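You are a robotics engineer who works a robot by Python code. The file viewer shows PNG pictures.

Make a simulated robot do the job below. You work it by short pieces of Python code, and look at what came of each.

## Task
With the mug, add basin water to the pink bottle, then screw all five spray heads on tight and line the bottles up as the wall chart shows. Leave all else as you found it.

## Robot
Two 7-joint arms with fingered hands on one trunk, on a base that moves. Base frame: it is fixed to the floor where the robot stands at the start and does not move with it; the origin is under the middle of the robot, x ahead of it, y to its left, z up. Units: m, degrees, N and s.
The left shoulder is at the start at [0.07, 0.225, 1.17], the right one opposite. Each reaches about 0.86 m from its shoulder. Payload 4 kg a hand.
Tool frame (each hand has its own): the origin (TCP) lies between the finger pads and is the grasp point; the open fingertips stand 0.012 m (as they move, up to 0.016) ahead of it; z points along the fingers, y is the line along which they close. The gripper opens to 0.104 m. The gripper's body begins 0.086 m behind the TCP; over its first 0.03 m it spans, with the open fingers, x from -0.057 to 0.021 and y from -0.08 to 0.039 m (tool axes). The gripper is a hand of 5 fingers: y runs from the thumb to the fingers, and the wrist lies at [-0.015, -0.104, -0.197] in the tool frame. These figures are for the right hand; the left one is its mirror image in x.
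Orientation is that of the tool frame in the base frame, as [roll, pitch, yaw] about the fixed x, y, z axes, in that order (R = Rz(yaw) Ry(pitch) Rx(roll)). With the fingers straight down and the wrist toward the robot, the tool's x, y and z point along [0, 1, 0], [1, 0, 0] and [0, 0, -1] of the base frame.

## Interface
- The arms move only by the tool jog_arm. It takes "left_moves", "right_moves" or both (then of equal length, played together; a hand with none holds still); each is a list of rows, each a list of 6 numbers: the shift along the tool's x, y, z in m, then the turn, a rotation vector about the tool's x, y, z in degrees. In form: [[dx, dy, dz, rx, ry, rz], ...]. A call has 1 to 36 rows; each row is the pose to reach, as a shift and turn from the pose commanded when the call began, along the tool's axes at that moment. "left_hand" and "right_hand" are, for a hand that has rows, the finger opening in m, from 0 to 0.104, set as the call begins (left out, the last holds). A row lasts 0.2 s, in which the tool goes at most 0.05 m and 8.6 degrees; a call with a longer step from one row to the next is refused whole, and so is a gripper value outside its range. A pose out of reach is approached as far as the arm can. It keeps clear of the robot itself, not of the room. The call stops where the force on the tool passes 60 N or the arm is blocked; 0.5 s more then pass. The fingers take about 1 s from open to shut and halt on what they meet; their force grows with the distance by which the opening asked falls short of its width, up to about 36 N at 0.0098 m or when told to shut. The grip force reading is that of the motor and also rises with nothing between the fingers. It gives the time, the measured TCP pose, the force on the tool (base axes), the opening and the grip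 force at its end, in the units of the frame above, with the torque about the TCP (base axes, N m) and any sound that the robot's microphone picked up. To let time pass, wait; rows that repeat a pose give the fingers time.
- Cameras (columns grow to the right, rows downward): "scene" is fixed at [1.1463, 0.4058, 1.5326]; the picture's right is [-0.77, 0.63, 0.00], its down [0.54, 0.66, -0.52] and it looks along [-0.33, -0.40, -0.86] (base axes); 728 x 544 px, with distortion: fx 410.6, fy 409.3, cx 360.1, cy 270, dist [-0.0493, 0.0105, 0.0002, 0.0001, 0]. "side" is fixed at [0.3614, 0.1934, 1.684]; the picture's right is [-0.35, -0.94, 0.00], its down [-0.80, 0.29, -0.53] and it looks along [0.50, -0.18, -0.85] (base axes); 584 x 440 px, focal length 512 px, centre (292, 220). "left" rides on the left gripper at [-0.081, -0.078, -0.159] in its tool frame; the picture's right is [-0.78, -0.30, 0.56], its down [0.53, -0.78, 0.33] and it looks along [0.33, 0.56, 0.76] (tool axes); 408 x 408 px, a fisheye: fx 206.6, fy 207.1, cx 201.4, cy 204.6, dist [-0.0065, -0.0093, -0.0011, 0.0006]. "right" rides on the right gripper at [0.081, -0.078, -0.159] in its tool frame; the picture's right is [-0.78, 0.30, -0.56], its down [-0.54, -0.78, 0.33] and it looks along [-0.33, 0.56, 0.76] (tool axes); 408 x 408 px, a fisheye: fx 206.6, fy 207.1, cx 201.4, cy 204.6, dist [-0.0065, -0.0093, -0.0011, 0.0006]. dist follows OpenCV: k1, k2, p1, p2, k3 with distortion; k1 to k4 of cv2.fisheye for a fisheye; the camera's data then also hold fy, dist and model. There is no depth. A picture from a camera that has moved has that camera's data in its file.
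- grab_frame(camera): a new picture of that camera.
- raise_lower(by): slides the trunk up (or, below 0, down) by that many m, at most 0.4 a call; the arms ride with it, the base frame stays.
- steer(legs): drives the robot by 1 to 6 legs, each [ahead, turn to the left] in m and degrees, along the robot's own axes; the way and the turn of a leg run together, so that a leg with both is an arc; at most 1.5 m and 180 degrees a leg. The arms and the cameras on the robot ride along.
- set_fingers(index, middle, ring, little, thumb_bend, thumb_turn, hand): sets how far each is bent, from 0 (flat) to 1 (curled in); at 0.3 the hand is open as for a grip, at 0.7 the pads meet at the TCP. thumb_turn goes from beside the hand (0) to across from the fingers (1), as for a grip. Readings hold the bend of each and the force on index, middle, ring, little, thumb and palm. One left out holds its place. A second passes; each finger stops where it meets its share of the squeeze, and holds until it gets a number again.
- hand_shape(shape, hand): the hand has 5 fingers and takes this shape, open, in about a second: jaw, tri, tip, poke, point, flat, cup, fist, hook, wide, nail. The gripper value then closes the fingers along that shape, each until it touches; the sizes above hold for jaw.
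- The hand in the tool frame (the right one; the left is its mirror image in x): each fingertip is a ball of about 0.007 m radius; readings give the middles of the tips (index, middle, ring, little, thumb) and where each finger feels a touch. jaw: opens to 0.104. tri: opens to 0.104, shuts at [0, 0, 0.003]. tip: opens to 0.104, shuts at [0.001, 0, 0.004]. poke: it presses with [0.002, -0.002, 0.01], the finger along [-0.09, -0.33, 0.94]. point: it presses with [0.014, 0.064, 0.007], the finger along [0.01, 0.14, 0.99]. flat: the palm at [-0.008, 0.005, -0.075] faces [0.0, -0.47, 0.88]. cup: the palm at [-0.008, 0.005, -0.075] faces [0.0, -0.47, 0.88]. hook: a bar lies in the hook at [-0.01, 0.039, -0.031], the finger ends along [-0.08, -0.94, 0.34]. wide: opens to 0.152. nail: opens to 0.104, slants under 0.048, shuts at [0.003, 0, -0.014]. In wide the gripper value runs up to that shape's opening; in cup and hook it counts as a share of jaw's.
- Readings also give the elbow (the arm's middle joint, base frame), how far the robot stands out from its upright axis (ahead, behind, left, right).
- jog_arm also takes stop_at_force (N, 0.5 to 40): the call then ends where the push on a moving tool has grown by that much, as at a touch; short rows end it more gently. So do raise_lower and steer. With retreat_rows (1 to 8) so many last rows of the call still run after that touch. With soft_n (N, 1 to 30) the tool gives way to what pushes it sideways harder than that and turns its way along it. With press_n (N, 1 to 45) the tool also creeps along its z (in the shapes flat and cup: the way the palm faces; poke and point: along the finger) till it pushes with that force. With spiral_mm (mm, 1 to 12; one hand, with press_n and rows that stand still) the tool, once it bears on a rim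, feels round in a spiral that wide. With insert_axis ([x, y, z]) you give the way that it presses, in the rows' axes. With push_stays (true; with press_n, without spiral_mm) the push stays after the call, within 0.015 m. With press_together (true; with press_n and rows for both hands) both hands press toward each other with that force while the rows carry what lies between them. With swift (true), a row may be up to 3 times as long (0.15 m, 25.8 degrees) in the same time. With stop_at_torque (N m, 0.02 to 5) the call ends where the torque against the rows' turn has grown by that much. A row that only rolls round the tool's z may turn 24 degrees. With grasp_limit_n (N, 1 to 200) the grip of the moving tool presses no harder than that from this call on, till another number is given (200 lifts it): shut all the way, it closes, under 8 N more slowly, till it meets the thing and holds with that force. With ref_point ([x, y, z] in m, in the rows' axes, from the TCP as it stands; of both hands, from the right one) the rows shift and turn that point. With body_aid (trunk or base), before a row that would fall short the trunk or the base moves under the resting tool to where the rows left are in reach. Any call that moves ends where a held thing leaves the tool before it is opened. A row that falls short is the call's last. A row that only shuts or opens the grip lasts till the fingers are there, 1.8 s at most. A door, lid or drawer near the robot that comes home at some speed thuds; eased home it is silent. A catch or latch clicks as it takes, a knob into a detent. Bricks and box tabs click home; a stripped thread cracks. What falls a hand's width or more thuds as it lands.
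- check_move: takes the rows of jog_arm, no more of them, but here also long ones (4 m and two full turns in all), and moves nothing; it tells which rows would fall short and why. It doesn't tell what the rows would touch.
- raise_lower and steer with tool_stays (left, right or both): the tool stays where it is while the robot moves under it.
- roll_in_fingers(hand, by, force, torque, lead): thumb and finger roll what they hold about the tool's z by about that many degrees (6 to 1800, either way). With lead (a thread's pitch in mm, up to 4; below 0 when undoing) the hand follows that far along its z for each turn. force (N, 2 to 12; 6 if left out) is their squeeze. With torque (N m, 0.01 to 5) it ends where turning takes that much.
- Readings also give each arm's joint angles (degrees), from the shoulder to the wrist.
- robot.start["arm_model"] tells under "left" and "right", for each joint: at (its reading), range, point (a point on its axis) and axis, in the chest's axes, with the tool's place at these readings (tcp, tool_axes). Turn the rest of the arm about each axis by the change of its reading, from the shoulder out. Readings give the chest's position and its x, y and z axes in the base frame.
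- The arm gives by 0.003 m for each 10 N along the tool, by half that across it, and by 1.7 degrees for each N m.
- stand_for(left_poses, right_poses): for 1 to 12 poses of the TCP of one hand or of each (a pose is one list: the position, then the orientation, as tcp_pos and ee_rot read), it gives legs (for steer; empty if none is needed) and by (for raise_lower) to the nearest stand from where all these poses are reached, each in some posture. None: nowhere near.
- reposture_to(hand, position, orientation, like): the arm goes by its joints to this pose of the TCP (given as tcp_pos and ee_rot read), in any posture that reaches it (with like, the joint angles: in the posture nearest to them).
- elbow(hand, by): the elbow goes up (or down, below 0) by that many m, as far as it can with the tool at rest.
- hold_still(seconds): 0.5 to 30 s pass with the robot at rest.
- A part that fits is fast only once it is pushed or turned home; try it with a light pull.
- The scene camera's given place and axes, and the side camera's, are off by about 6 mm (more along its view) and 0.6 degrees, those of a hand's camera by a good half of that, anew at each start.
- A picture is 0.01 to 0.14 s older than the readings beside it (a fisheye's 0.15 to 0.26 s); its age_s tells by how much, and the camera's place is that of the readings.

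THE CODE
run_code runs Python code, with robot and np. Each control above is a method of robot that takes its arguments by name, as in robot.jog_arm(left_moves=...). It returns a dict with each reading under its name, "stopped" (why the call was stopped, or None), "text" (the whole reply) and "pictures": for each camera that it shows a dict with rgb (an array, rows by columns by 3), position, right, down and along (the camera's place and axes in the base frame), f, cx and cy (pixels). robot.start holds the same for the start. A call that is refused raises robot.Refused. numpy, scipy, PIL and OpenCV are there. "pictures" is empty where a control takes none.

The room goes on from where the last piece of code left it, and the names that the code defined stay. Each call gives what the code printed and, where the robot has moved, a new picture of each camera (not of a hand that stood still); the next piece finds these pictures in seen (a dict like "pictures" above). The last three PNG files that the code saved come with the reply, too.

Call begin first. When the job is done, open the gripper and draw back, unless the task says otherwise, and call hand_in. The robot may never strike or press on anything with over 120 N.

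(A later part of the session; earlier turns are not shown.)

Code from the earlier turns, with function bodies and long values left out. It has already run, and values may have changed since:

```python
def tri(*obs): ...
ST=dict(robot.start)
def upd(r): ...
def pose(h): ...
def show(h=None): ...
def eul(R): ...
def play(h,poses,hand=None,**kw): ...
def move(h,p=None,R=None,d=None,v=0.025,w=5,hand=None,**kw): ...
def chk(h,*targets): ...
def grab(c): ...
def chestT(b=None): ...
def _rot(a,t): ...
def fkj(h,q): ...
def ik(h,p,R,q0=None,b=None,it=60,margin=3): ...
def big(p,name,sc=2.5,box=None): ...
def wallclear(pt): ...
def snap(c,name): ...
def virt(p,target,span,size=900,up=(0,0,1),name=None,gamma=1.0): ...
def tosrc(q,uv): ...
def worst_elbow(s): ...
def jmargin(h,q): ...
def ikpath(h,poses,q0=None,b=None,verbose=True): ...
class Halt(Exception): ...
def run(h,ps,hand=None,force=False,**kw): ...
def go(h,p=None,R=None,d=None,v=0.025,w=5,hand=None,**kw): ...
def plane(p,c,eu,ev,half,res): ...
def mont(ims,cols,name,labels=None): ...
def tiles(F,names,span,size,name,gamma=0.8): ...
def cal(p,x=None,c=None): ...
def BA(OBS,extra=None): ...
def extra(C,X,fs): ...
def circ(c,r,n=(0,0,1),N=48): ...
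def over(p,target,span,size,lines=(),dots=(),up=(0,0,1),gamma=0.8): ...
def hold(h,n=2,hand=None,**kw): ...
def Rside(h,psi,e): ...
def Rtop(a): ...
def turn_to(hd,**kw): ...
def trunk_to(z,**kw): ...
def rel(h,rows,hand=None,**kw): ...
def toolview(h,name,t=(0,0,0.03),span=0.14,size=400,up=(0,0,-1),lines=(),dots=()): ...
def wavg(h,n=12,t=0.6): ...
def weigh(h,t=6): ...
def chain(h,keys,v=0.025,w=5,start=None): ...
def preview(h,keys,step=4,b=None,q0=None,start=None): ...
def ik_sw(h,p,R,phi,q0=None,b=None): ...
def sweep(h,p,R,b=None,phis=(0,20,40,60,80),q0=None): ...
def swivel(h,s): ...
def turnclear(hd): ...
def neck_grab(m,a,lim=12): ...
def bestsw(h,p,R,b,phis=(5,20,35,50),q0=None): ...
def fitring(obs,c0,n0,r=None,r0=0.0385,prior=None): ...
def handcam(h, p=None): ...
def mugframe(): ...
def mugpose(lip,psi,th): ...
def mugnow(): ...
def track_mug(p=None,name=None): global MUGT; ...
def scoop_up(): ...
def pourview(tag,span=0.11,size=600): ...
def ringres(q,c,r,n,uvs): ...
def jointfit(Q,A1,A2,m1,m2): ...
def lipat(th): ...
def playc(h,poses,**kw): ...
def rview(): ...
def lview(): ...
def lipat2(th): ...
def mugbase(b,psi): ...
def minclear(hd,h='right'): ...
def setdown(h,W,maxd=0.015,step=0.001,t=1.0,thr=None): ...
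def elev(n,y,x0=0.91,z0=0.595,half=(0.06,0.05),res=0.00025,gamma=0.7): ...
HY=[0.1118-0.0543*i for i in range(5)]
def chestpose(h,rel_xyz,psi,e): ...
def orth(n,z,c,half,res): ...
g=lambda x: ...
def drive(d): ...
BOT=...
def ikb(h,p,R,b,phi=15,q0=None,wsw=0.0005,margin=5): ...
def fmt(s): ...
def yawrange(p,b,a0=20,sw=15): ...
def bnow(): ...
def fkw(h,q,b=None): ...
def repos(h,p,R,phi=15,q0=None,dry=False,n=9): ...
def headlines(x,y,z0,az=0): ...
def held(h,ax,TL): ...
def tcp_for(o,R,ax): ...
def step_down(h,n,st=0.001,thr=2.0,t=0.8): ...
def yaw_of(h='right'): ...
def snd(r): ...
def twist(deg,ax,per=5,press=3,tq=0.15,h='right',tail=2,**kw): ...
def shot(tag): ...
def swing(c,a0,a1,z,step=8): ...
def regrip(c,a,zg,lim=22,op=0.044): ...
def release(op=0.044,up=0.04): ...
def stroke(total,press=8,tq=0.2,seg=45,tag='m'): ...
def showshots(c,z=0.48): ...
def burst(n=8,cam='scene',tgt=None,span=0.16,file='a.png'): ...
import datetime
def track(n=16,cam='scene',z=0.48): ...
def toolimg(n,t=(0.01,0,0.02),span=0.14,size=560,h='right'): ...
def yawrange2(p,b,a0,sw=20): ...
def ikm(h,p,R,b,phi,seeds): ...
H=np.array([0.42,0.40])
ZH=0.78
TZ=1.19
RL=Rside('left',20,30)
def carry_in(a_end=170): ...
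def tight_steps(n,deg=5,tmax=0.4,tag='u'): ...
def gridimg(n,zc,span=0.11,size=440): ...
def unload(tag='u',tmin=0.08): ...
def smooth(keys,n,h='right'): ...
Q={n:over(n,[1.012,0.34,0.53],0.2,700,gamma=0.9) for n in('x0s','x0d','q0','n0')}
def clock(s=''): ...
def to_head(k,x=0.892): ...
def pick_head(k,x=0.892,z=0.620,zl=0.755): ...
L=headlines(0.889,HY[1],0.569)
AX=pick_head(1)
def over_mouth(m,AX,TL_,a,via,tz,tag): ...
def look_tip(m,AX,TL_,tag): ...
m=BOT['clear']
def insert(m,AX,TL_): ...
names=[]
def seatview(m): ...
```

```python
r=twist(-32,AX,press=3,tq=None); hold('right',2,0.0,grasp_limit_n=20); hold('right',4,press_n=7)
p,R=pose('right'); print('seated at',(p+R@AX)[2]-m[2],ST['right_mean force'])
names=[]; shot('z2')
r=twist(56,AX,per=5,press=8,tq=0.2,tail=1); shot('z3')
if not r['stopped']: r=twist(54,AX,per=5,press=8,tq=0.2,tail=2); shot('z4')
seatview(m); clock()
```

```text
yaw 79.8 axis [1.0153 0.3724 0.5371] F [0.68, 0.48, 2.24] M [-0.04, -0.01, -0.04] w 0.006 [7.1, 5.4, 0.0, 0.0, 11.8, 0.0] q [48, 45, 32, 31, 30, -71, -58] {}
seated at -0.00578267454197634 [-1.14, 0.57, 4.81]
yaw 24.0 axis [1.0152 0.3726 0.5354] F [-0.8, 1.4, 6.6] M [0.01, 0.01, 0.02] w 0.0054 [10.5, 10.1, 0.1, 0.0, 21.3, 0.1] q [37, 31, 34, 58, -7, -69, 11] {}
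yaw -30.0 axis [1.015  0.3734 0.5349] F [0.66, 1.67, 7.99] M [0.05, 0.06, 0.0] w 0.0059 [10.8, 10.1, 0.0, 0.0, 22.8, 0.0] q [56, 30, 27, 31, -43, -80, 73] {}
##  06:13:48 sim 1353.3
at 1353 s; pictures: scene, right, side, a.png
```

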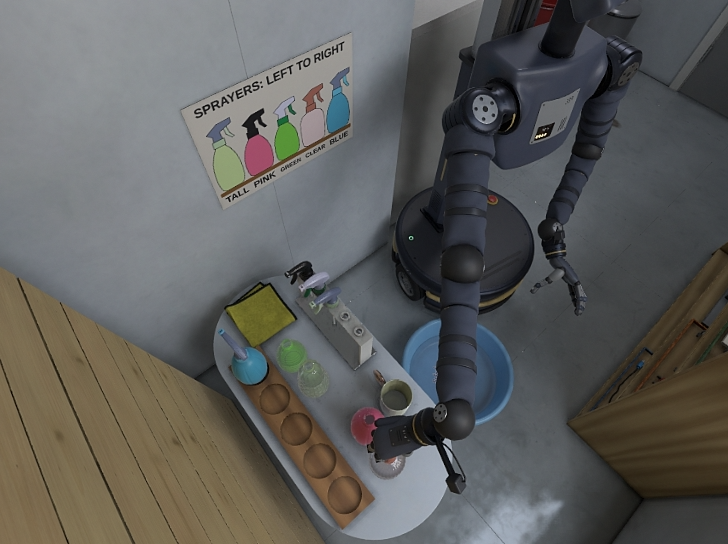

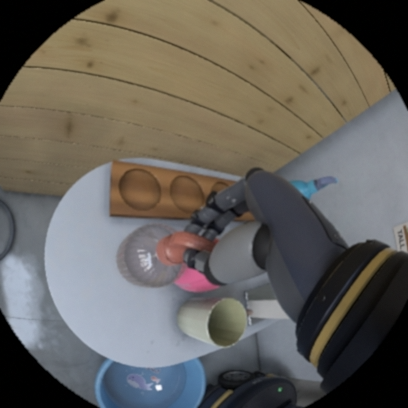

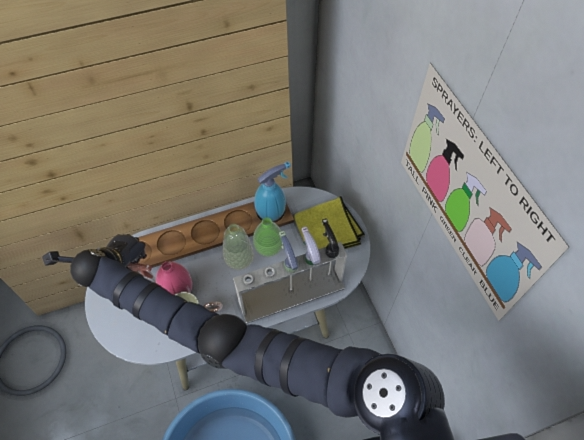

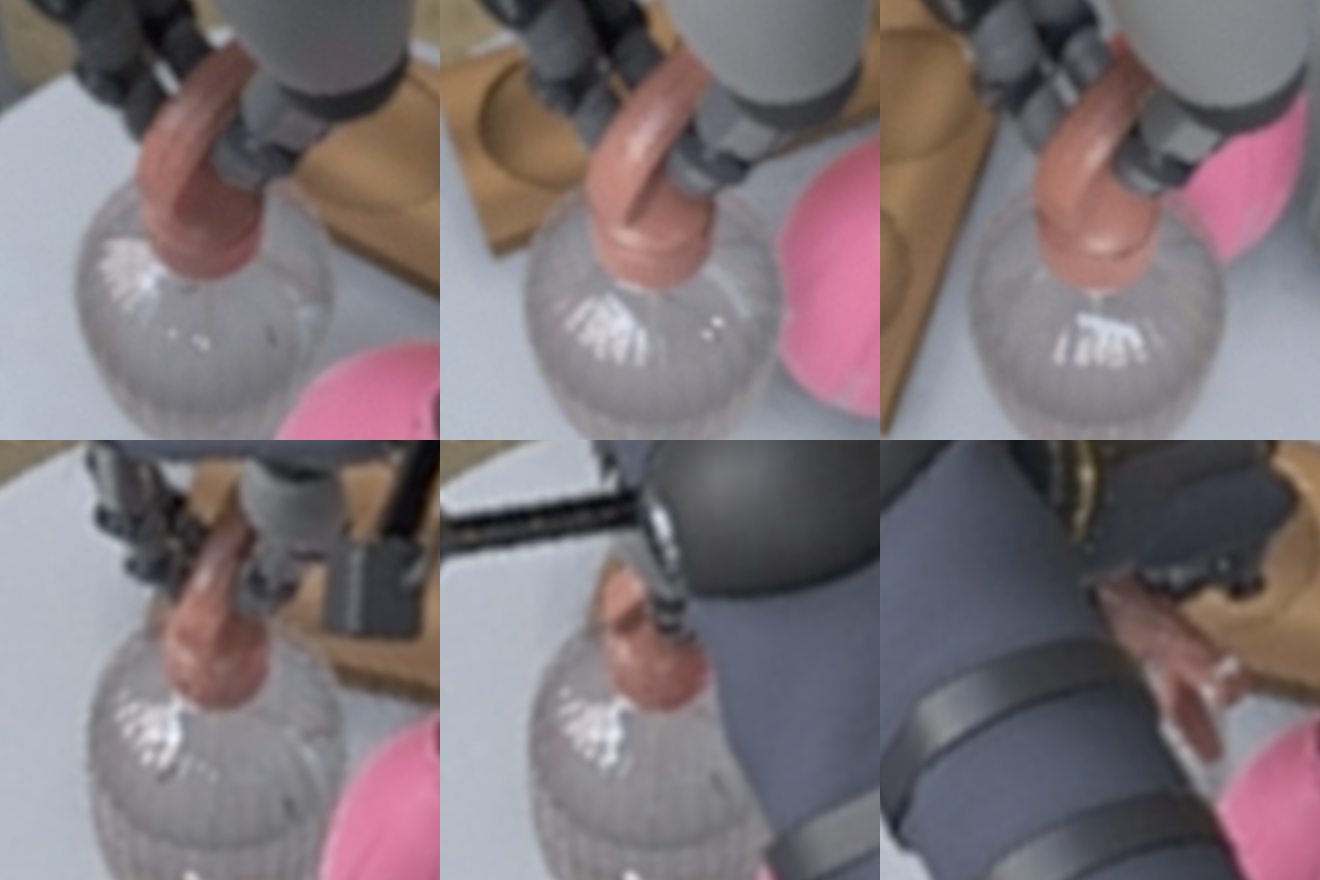

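```python
W=np.array([0.94,0.405])
print(yawrange([W[0],W[1],0.585],bnow(),a0=40))
z0=ST['right_tcp_pos'][2]
rel('right',[[0,0,-0.002*(i+1),0,0,0] for i in range(5)]); f=weigh('right',0.6); print(f,ST['right_tcp_pos'],z0)
if f[2]<-2.5:
    z=ST['right_tcp_pos'][2]; R=Rtop(100)
    run('right',smooth([([0.985,0.392,z],Rtop(-5)),(np.r_[W,z]-R@np.array([AX[0],AX[1],0]),R)],28))
    rel('right',[[0,0,0.001*(i+1),0,0,0] for i in range(4)])
    setdown('right',4,maxd=0.01,thr=-0.3,t=0.5)
show('right'); names=[]; shot('z5'); clock()
mont([over(n,[W[0],W[1],0.5],0.24,520)['img'] for n in('z5','z5s','z5d')],3,'a.png')
```

```text
[(115, [54, 46, 11, 23, 52, -83, -84], 0.47), (-50, [64, 25, 18, 20, -43, -93, 100], 0.5)]
[ 0.11  0.16 -4.64] [1.017, 0.3682, 0.5882] 0.5847
down after 2 [0.11 0.8  1.92] [0.9427, 0.4072, 0.5864]
right pos [0.9427, 0.4072, 0.5864] rot [179.7, 0.1, -170.2] F [-0.5, 0.9, 2.4] M [0.01, -0.02, -0.02] w 0.0055 gf 20.0 
   q [42.0, 40.2, 25.9, 43.2, 41.7, -81.8, -65.0] elbow [0.7183, 0.1323, 0.7596] ff [11.8, 9.5, 0.0, 0.0, 21.1, 0.0]
t 1367.9 base [0.239, -0.033, 79.8] chest [0.237, -0.0356, 0.9295] out [0.612, 0.27, 0.4, 0.724] stopped None
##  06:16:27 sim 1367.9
at 1368 s; pictures: scene, right, side, a.png
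```

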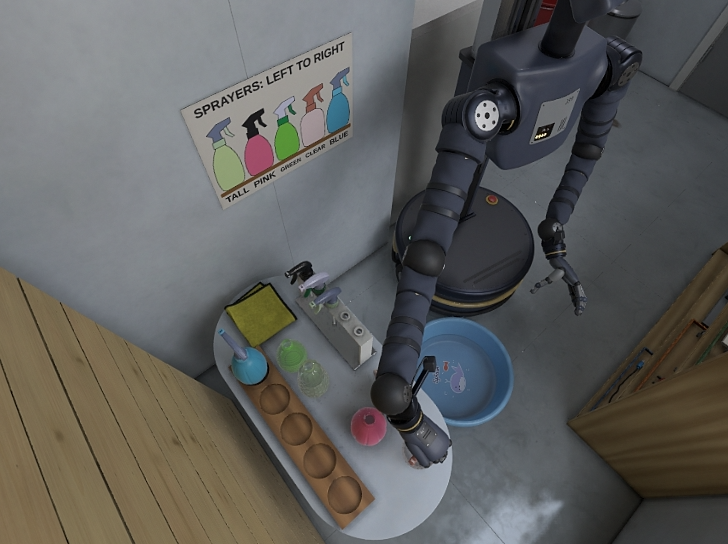

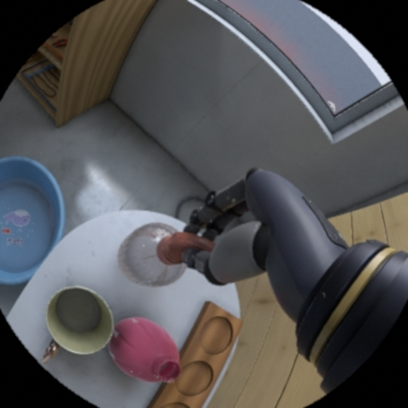

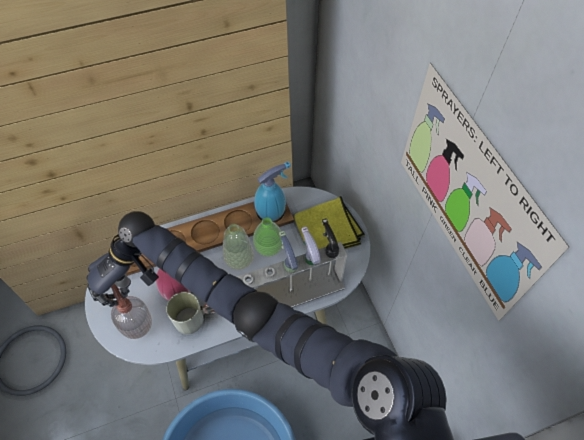

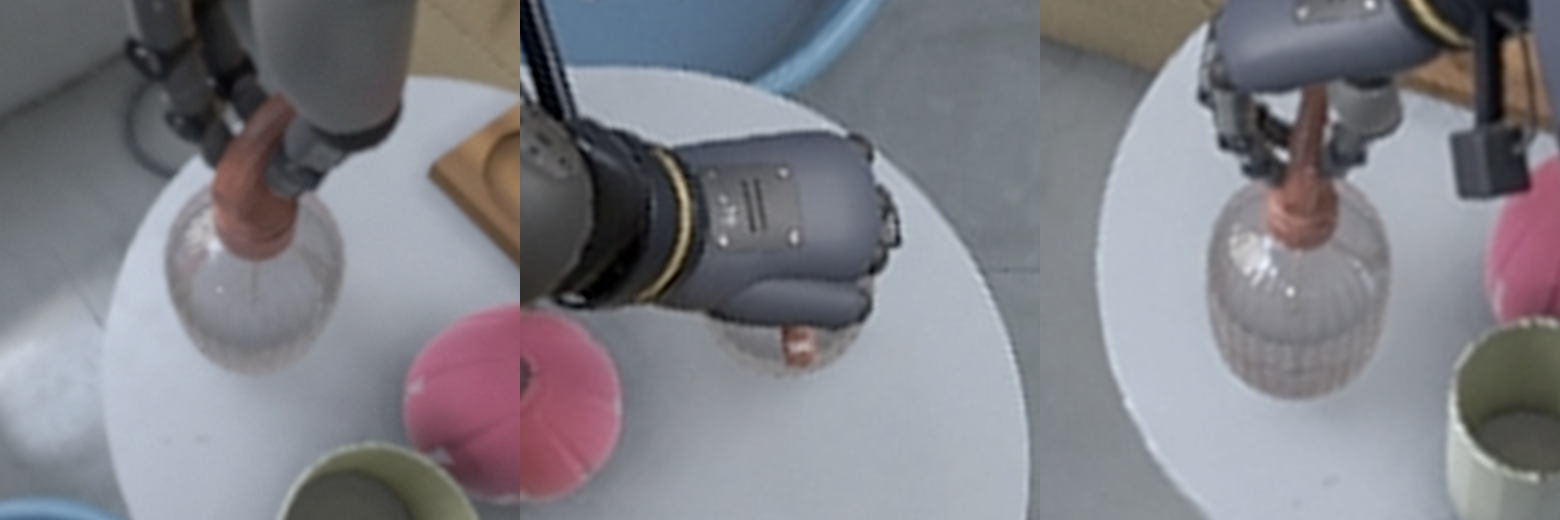

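```python
hold('right',4,press_n=8)
r=twist(145,AX,per=6,press=8,tq=0.2,tail=1)
rel('right',[[0,0,-0.0025*(i+1),0,0,0] for i in range(4)])
r=twist(-145,AX,per=8,press=None,tq=None,tail=0)
rel('right',[[0,0,0.001*(i+1),0,0,0] for i in range(4)]); setdown('right',4,maxd=0.01,thr=-0.3,t=0.5)
hold('right',4,press_n=8)
for d in (70,35,35):
    r=twist(d,AX,per=6,press=8,tq=0.2,tail=1)
    if r['stopped']: break
show('right'); names=[]; shot('z6'); clock()
mont([over(n,[W[0],W[1],0.52],0.2,520)['img'] for n in('z5','z6','z6s')],3,'a.png')
```

```text
yaw -45.2 axis [0.9369 0.4036 0.5343] F [-1.0, -0.6, 3.0] M [-0.02, 0.02, 0.02] w 0.0058 [9.2, 11.3, 0.1, 0.0, 22.0, 0.0] q [57, 21, 27, 36, -49, -94, 89] {}
yaw 99.8 axis [0.9398 0.4054 0.5408] F [0.3, -0.6, -4.5] M [0.05, 0.0, -0.02] w 0.0052 [10.3, 8.6, 0.0, 0.1, 19.3, 0.0] q [42, 41, 25, 44, 43, -82, -64] {}
down after 4 [-0.68  0.02 -0.29] [0.9437, 0.4057, 0.5853]
yaw 30.0 axis [0.9397 0.4054 0.5344] F [0.9, -1.2, 3.2] M [0.02, 0.03, 0.02] w 0.0062 [10.6, 10.5, 0.0, 0.0, 21.5, 0.1] q [30, 25, 29, 73, -4, -75, 14] {}
yaw -5.0 axis [0.9399 0.4044 0.5333] F [1.3, 0.7, 3.4] M [0.03, 0.01, 0.02] w 0.0063 [10.9, 10.7, 0.0, 0.0, 21.1, 0.0] q [39, 20, 27, 66, -31, -84, 48] {}
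yaw -39.8 axis [0.9407 0.4029 0.5338] F [0.0, -0.9, 3.0] M [0.03, -0.03, 0.0] w 0.0063 [11.0, 10.8, 0.0, 0.0, 21.2, 0.0] q [54, 21, 26, 41, -47, -93, 84] {}
right pos [0.9395, 0.3986, 0.5836] rot [179.7, -0.1, 50.2] F [0.0, -0.9, 3.0] M [0.03, -0.03, 0.0] w 0.0063 gf 20.5 
   q [53.8, 20.6, 26.1, 40.9, -47.0, -93.4, 83.7] elbow [0.6414, 0.2252, 0.762] ff [11.0, 10.8, 0.0, 0.0, 21.2, 0.0]
t 1395.5 base [0.2389, -0.033, 79.8] chest [0.2383, -0.0351, 0.9295] out [0.65, 0.27, 0.4, 0.655] stopped None
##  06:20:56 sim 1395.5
at 1396 s; pictures: scene, right, side, a.png
```

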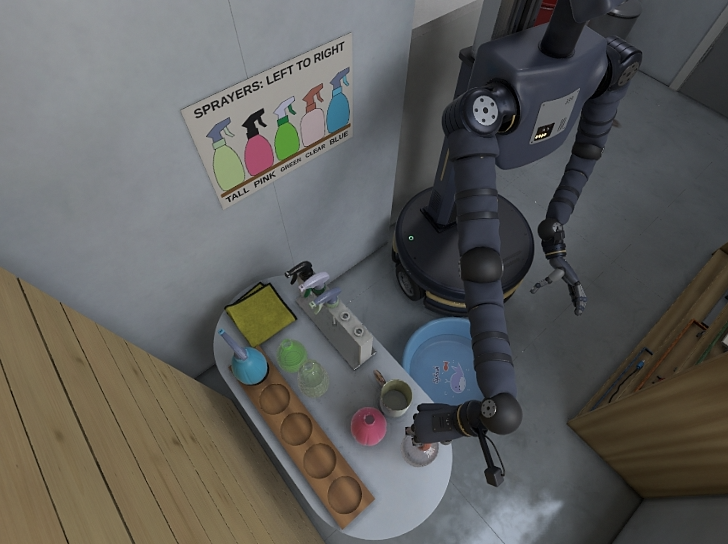

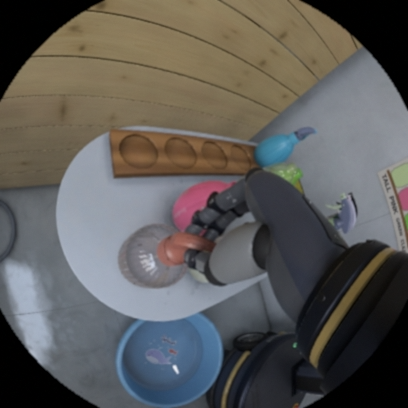

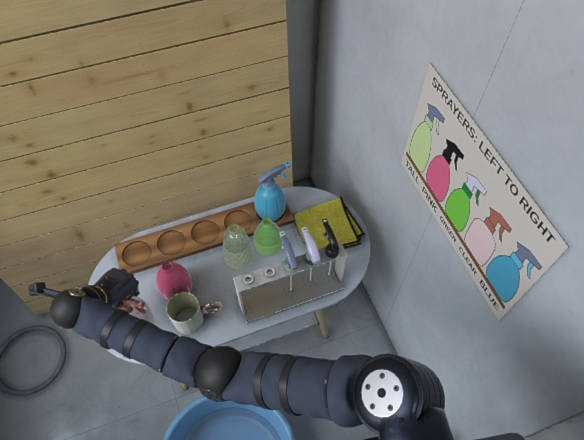

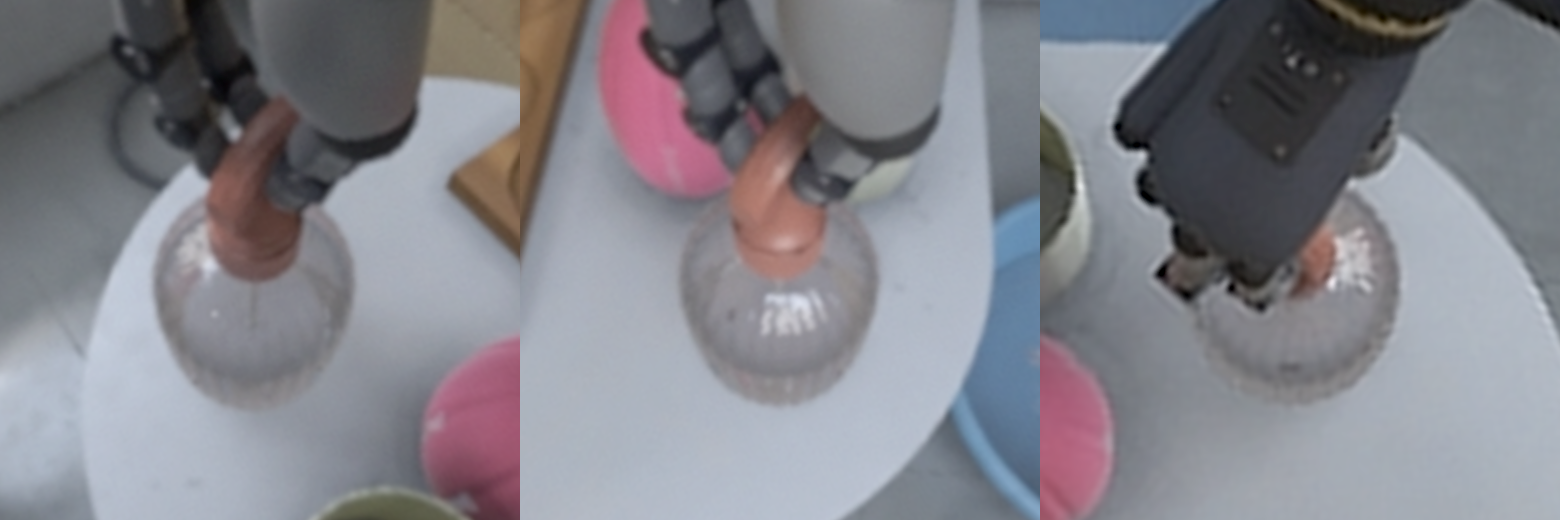

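```python
def to_jaw(AX,dz=-0.0035,dx=None,lim=26):
    p,R=pose('right'); dx=AX[0] if dx is None else dx
    hold('right',3,0.04); rel('right',[[dx*k,0,-0.022*k,0,0,0] for k in(0.5,1)])
    upd(robot.hand_shape(shape='jaw',hand='right')); hold('right',2,0.04)
    r=rel('right',[[0,0,(0.022-dz)*(i+1)/6,0,0,0] for i in range(6)],stop_at_force=2.5)
    if r['stopped']: raise Halt('touch')
    hold('right',4,0.0,grasp_limit_n=4); r=hold('right',3,0.0,grasp_limit_n=lim)
    print('grip',ST['right_gripper_width'],ST['right_finger forces'],r.get('right_touch'),ST['right_tcp_pos'],ST['right_force'])
    return np.array([AX[0]-dx,-0.001,AX[2]+dz])
AXJ=to_jaw(AX); snap('right','a0'); snap('scene','a0s')
rel('right',[[0,0,-0.002*(i+1),0,0,0] for i in range(5)]); f=weigh('right',1.5); print(f,ST['right_finger forces']); snap('right','a1')
rel('right',[[0,0,0.001*(i+1),0,0,0] for i in range(5)]); setdown('right',4,maxd=0.01,thr=-0.3,t=0.5)
mont([toolimg(n)['rgb'] for n in('z6','a0','a1')],3,'a.png'); clock()
```

```text
grip 0.0044 [14.1, 9.0, 2.7, 0.6, 22.8, 0.0] [[0.0064, 0.0047, 0.0045], [-0.0062, 0.0067, 0.0099], [-0.0262, -0.0006, -0.0013], [-0.0413, -0.0011, -0.0133], [0.0009, -0.0099, 0.0036]] [0.9417, 0.4027, 0.5771] [-0.3, -1.6, 0.9]
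[-0.2   0.11 -4.62] [15.1, 10.6, 2.4, 1.6, 24.9, 0.0]
down after 5 [ 0.68 -0.37 -0.29] [0.9421, 0.4026, 0.5781]
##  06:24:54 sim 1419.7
at 1420 s; pictures: scene, right, side, a.png
```

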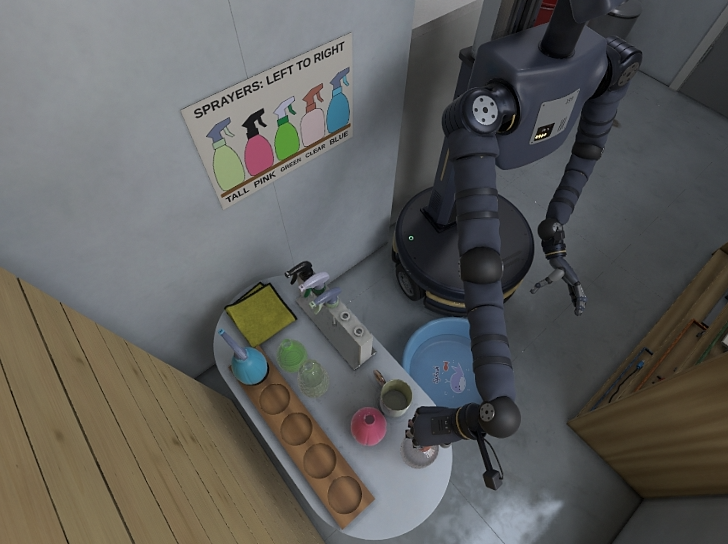

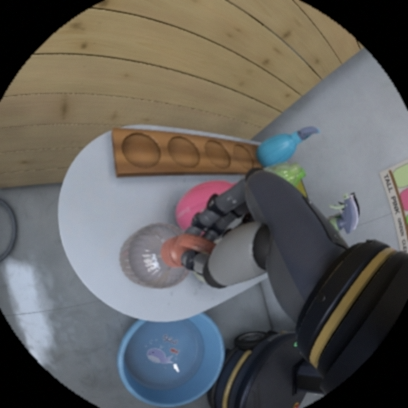

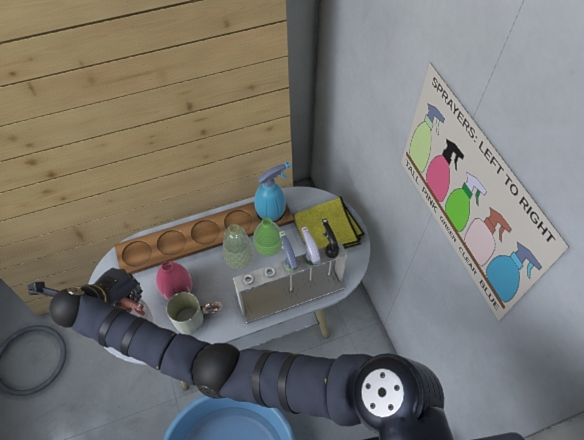

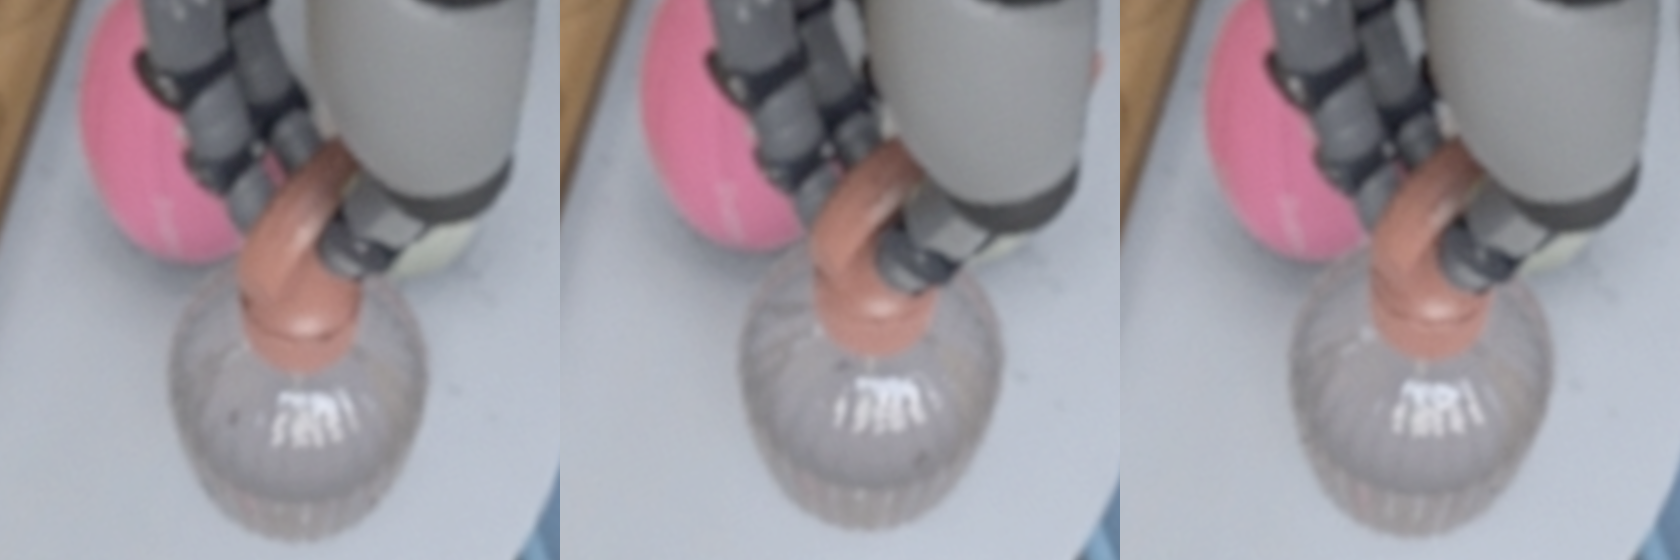

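```python
def carry_in(first,a_end=195,n=36):
    trunk_to(TZ)
    run('right',smooth(first+[([0.58,0.44,0.785],Rtop(115)),([H[0],H[1],ZH],Rtop(a_end))],n))
def left_hold(AX,dB,lim=25):
    pr,Rr=pose('right'); cB=pr+Rr@np.array([AX[0],AX[1],dB]); PL=cB+RL[:,2]*0.008+[0,0,0.002]
    go('left',PL-RL[:,2]*0.035,RL,v=0.02); go('left',PL,RL,v=0.01)
    hold('left',5,0.0,grasp_limit_n=5); hold('left',3,0.0,grasp_limit_n=lim)
    r=upd(robot.hold_still(seconds=0.5)); print('left',ST['left_gripper_width'],ST['left_finger forces'],ST['left_touch'],r['left_mean force'],r['right_mean force'])
carry_in([([0.80,0.41,0.80],Rtop(45))]); print(weigh('right',0.6)); AX=AXJ
left_hold(AX,0.108); snap('left','b0l'); snap('scene','b0s'); snap('right','b0')
mont([over(n,[H[0],H[1],ZH-0.07],0.24,560)['img'] for n in('b0l','b0s','b0')],3,'a.png'); show('right'); clock()
```

```text
Traceback (most recent call last):
  File "code155", line 10, in <module>
    carry_in([([0.80,0.41,0.80],Rtop(45))]); print(weigh('right',0.6)); AX=AXJ
    ~~~~~~~~^^^^^^^^^^^^^^^^^^^^^^^^^^^^^^^
  File "code155", line 4, in carry_in
    run('right',smooth(first+[([0.58,0.44,0.785],Rtop(115)),([H[0],H[1],ZH],Rtop(a_end))],n))
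    ~~~^^^^^^^^^^^^^^^^^^^^^^^^^^^^^^^^^^^^^^^^^^^^^^^^^^^^^^^^^^^^^^^^^^^^^^^^^^^^^^^^^^^^^^
  File "code16", line 27, in run
    r=play(h,nx,hand,**kw)
  File "code6", line 36, in play
    r=upd(robot.jog_arm(**a,**kw))
          ~~~~~~~~~~~~~^^^^^^^^^^
Refused: row 17 steps farther than a row can; nothing moved
at 1427 s; pictures: scene, right, left, side
```

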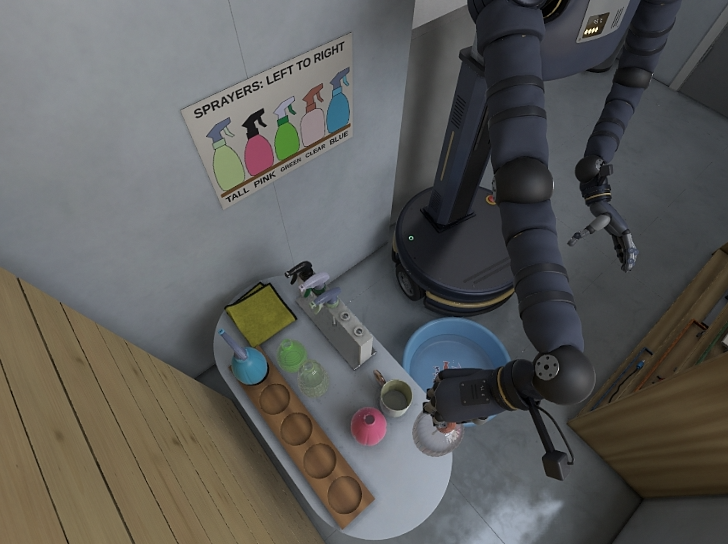

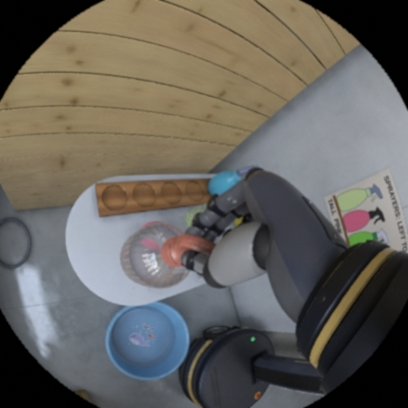

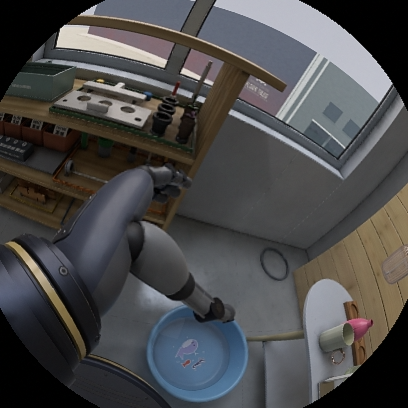

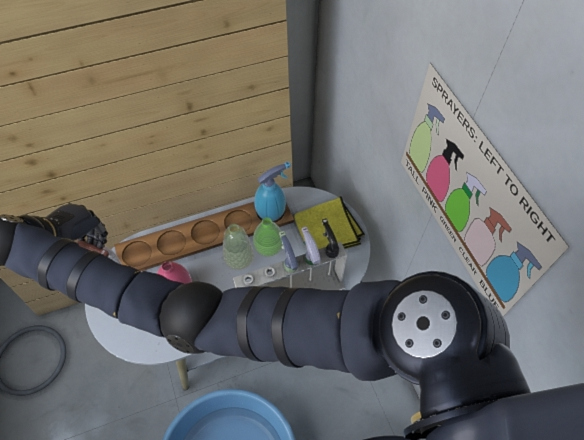

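```python
carry_in([([0.80,0.41,0.80],Rtop(45))],n=48); print(weigh('right',0.6)); AX=AXJ
left_hold(AX,0.108); snap('left','b0l'); snap('scene','b0s'); snap('right','b0')
mont([over(n,[H[0],H[1],ZH-0.07],0.24,560)['img'] for n in('b0l','b0s','b0')],3,'a.png'); show('right'); clock()
```

```text
[ 0.06 -0.07 -4.65]
left 0.0831 [15.5, 9.6, 4.1, 0.0, 29.3, 0.0] [[-0.0082, 0.0386, -0.0185], [0.011, 0.0362, 0.0032], [0.027, 0.0373, -0.0004], None, [-0.0012, -0.0446, -0.0068]] [-0.68, -0.42, 0.78] [0.66, 0.52, -4.73]
right pos [0.4203, 0.4007, 0.7797] rot [179.9, -0.1, -75.3] F [0.7, -0.2, -5.5] M [-0.08, -0.05, -0.02] w 0.0032 gf 26.2 
   q [28.9, 17.5, -27.8, 85.7, 66.1, -100.8, -80.8] elbow [0.5902, 0.144, 0.9194] ff [14.8, 4.7, 2.9, 1.7, 23.6, 0.1]
t 1449.0 base [0.2389, -0.033, 79.8] chest [0.2384, -0.0351, 1.1886] out [0.577, 0.27, 0.316, 0.389] stopped None
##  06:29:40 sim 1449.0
at 1449 s; pictures: scene, right, left, side, a.png
```

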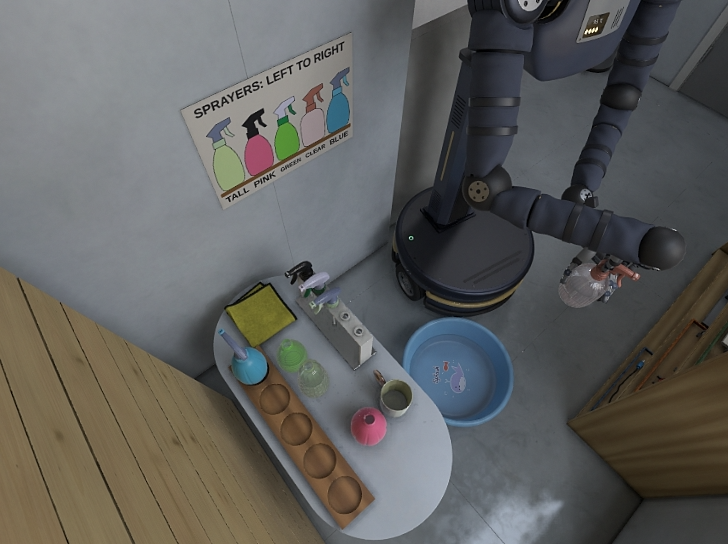

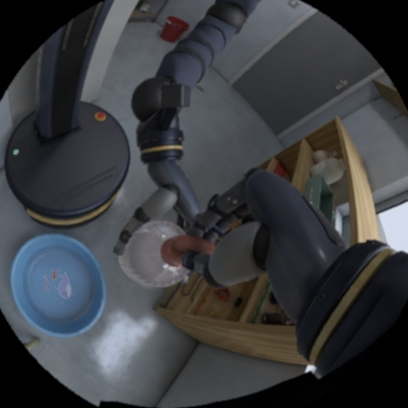

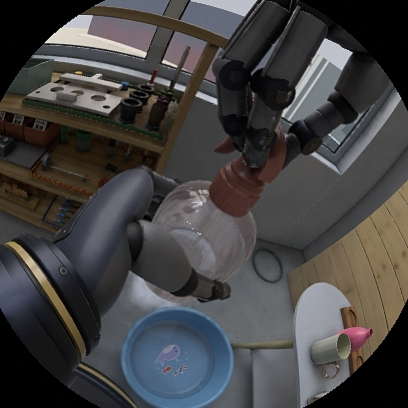

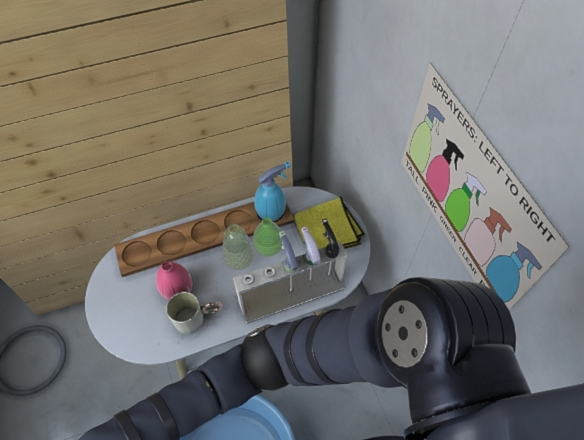

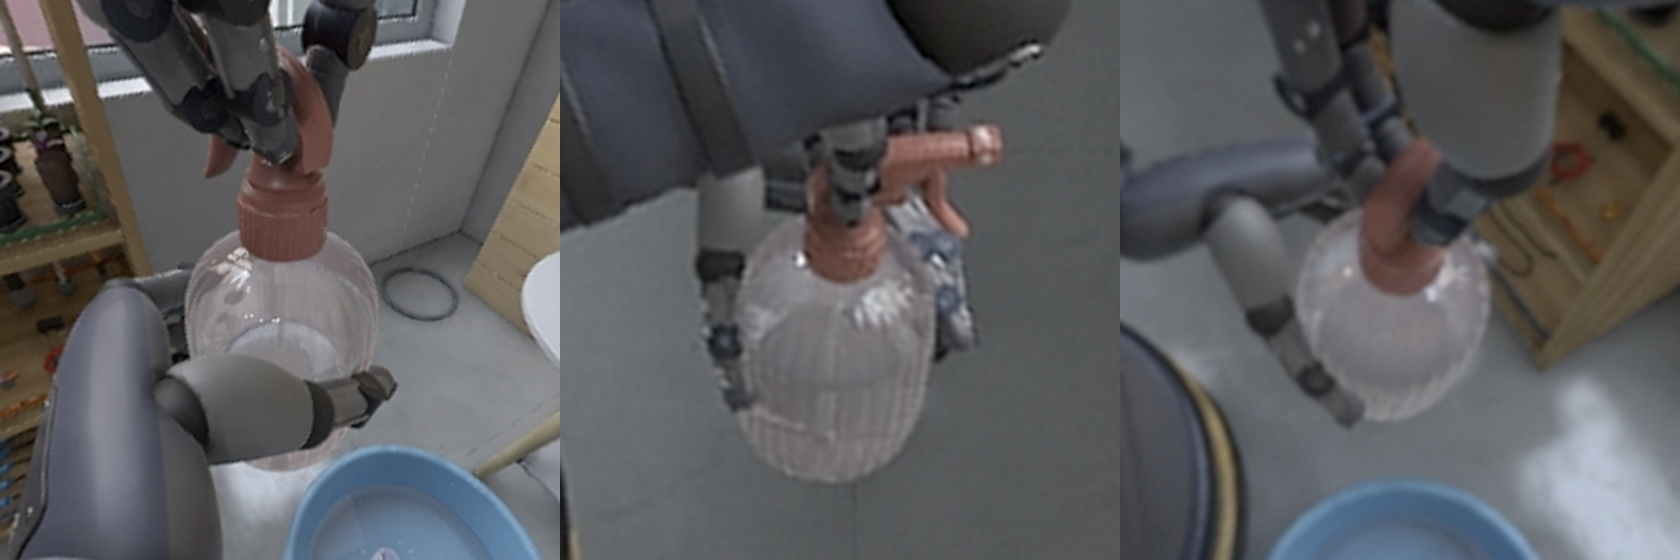

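```python
TL=[]
hold('right',2,0.0,grasp_limit_n=36)
r=twist(105,AX,per=3,press=None,tq=0.4,tail=0); print(r['stopped'])
if r['stopped']:
    tight_steps(16,deg=3.5,tmax=0.98,tag='c')
sel=TL[-8:]
if sel: mont([gridimg(t[3],ZH-0.04,0.15,440) for t in sel],4,'a.png',labels=['%s %.0f %.2f'%(t[3],t[0],(t[1]-t[2])/2) for t in sel])
clock()
```

```text
yaw 90.2 axis [0.4202 0.4018 0.7359] F [-0.9, 5.3, -4.4] M [-0.14, 0.03, 0.06] w 0.0003 [23.4, 8.3, 4.9, 2.3, 33.4, 0.0] q [5, 13, -27, 117, 1, -80, 21] {}
None
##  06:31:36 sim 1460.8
at 1461 s; pictures: scene, right, side
```

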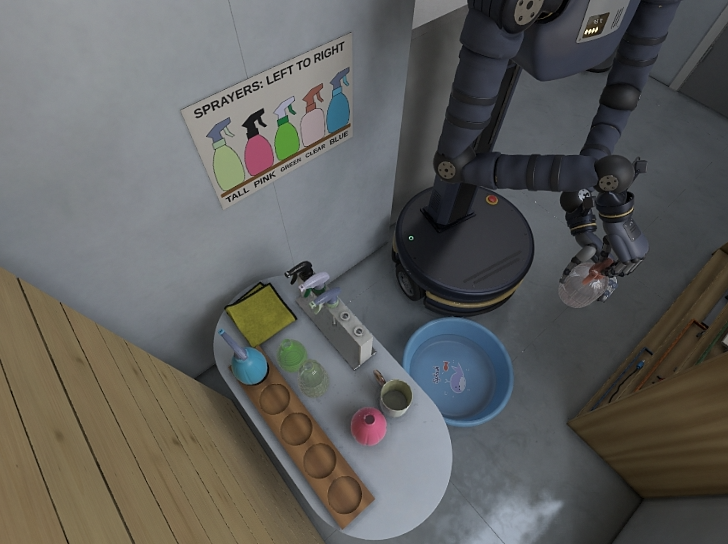

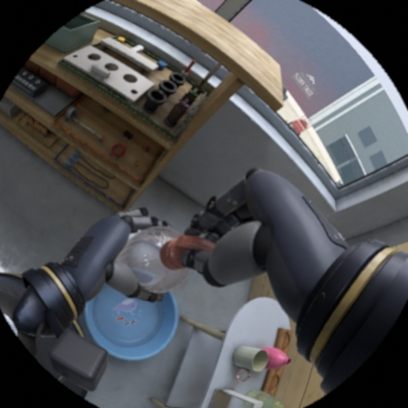

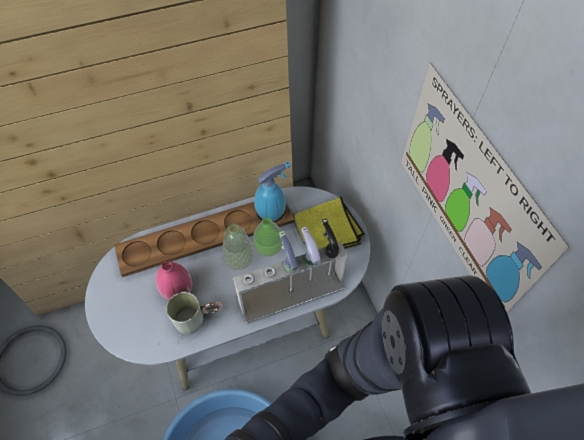

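```python
snap('left','c_a')
def regrasp_left(a_end=195,lim=25):
    hold('right',1,0.0,grasp_limit_n=26)
    hold('left',4,0.125)
    d=(yaw_of()%360)-a_end
    twist(d,AX,per=8,press=None,tq=None,tail=0)
    hold('left',5,0.0,grasp_limit_n=5); hold('left',3,0.0,grasp_limit_n=lim)
    r=upd(robot.hold_still(seconds=0.5)); print('left',ST['left_gripper_width'],ST['left_finger forces'],r['left_mean force'],r['right_mean force'])
regrasp_left(); snap('left','c_b')
r=twist(105,AX,per=3,press=None,tq=0.35,tail=0); print(r['stopped']); snap('left','c_c')
mont([gridimg(n,ZH-0.05,0.15,520) for n in('b0l','c_a','c_b','c_c')],4,'a.png'); clock()
```

```text
yaw -165.2 axis [0.4203 0.4    0.7343] F [-0.4, -0.3, -4.7] M [0.0, 0.0, -0.03] w 0.0003 [17.4, 5.6, 3.4, 1.4, 26.5, 0.0] q [35, 26, -42, 86, 78, -90, -77] {}
left 0.0796 [20.5, 8.8, 2.3, 0.1, 28.5, 0.1] [-1.67, 0.37, 0.24] [1.53, -0.37, -4.58]
STOPPED stopped in row 14 (right hand): the torque grew by the amount asked; the commanded pose is now the measured one
yaw 155.7 axis [0.4208 0.4005 0.7339] F [1.0, 1.8, -4.8] M [-0.01, -0.1, 0.25] w 0.0003 [14.5, 4.1, 4.5, 3.9, 25.5, 0.0] q [23, 30, -35, 102, 61, -74, -40] {}
stopped in row 14 (right hand): the torque grew by the amount asked; the commanded pose is now the measured one
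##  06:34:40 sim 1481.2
at 1481 s; pictures: scene, right, side
```

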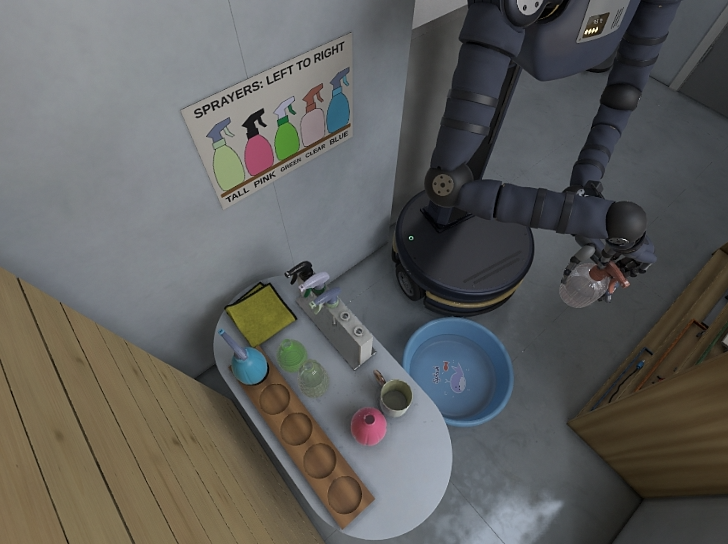

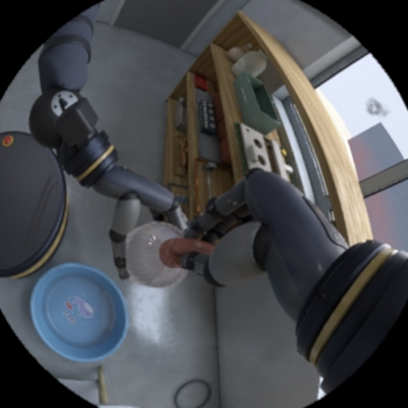

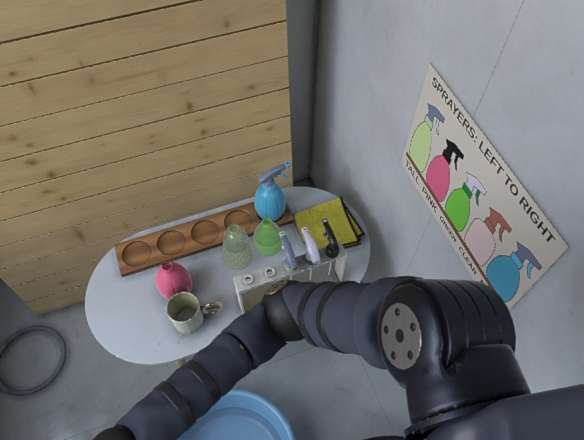

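```python
hold('right',2,0.0,grasp_limit_n=36)
tight_steps(18,deg=3.5,tmax=0.98,tag='c')
sel=TL[-8:]
mont([gridimg(t[3],ZH-0.04,0.15,440) for t in sel],4,'b.png',labels=['%s %.0f %.2f'%(t[3],t[0],(t[1]-t[2])/2) for t in sel])
mont([gridimg(n,ZH-0.05,0.15,440) for n in('b0l','c_a','c_b','c_c')],4,'c.png')
clock()
```

```text
yaw 152.4 Mz R 0.32 L -0.34 FR [1.7, 1.8, -4.4] wR 0.0003 [19.4, 6.6, 4.9, 5.0, 33.7] wL 0.0801 [15.2, 10.4, 2.9, 0.0, 28.3] {}
yaw 149.2 Mz R 0.45 L -0.45 FR [1.0, 1.2, -6.4] wR 0.0003 [18.8, 6.2, 5.7, 6.1, 34.4] wL 0.0801 [14.8, 10.3, 2.6, 0.0, 28.3] {}
yaw 145.6 Mz R 0.60 L -0.57 FR [1.6, 1.4, -6.5] wR 0.0003 [17.5, 6.0, 6.8, 8.4, 37.0] wL 0.0802 [14.6, 10.6, 2.7, 0.0, 28.3] {}
yaw 142.7 Mz R 0.71 L -0.73 FR [0.6, 1.8, -5.5] wR 0.0003 [15.3, 6.1, 8.5, 9.6, 37.8] wL 0.0794 [14.5, 10.9, 2.0, 0.1, 28.9] {}
yaw 139.2 Mz R 0.82 L -0.83 FR [0.7, 2.8, -6.2] wR 0.0003 [14.5, 6.6, 9.0, 10.7, 39.4] wL 0.0794 [13.7, 11.1, 2.2, 0.1, 29.0] {}
yaw 136.1 Mz R 0.97 L -0.92 FR [-0.2, 2.7, -6.4] wR 0.0003 [12.7, 7.1, 9.5, 13.5, 41.3] wL 0.0802 [12.8, 11.5, 1.9, 0.0, 28.1] {}
yaw 132.8 Mz R 1.22 L -1.20 FR [2.0, 2.9, -6.7] wR 0.0003 [10.7, 6.6, 9.8, 17.1, 42.8] wL 0.0795 [12.7, 11.7, 2.2, 0.0, 28.1] {}
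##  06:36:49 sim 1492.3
at 1492 s; pictures: scene, right, side, b.png, c.png
```

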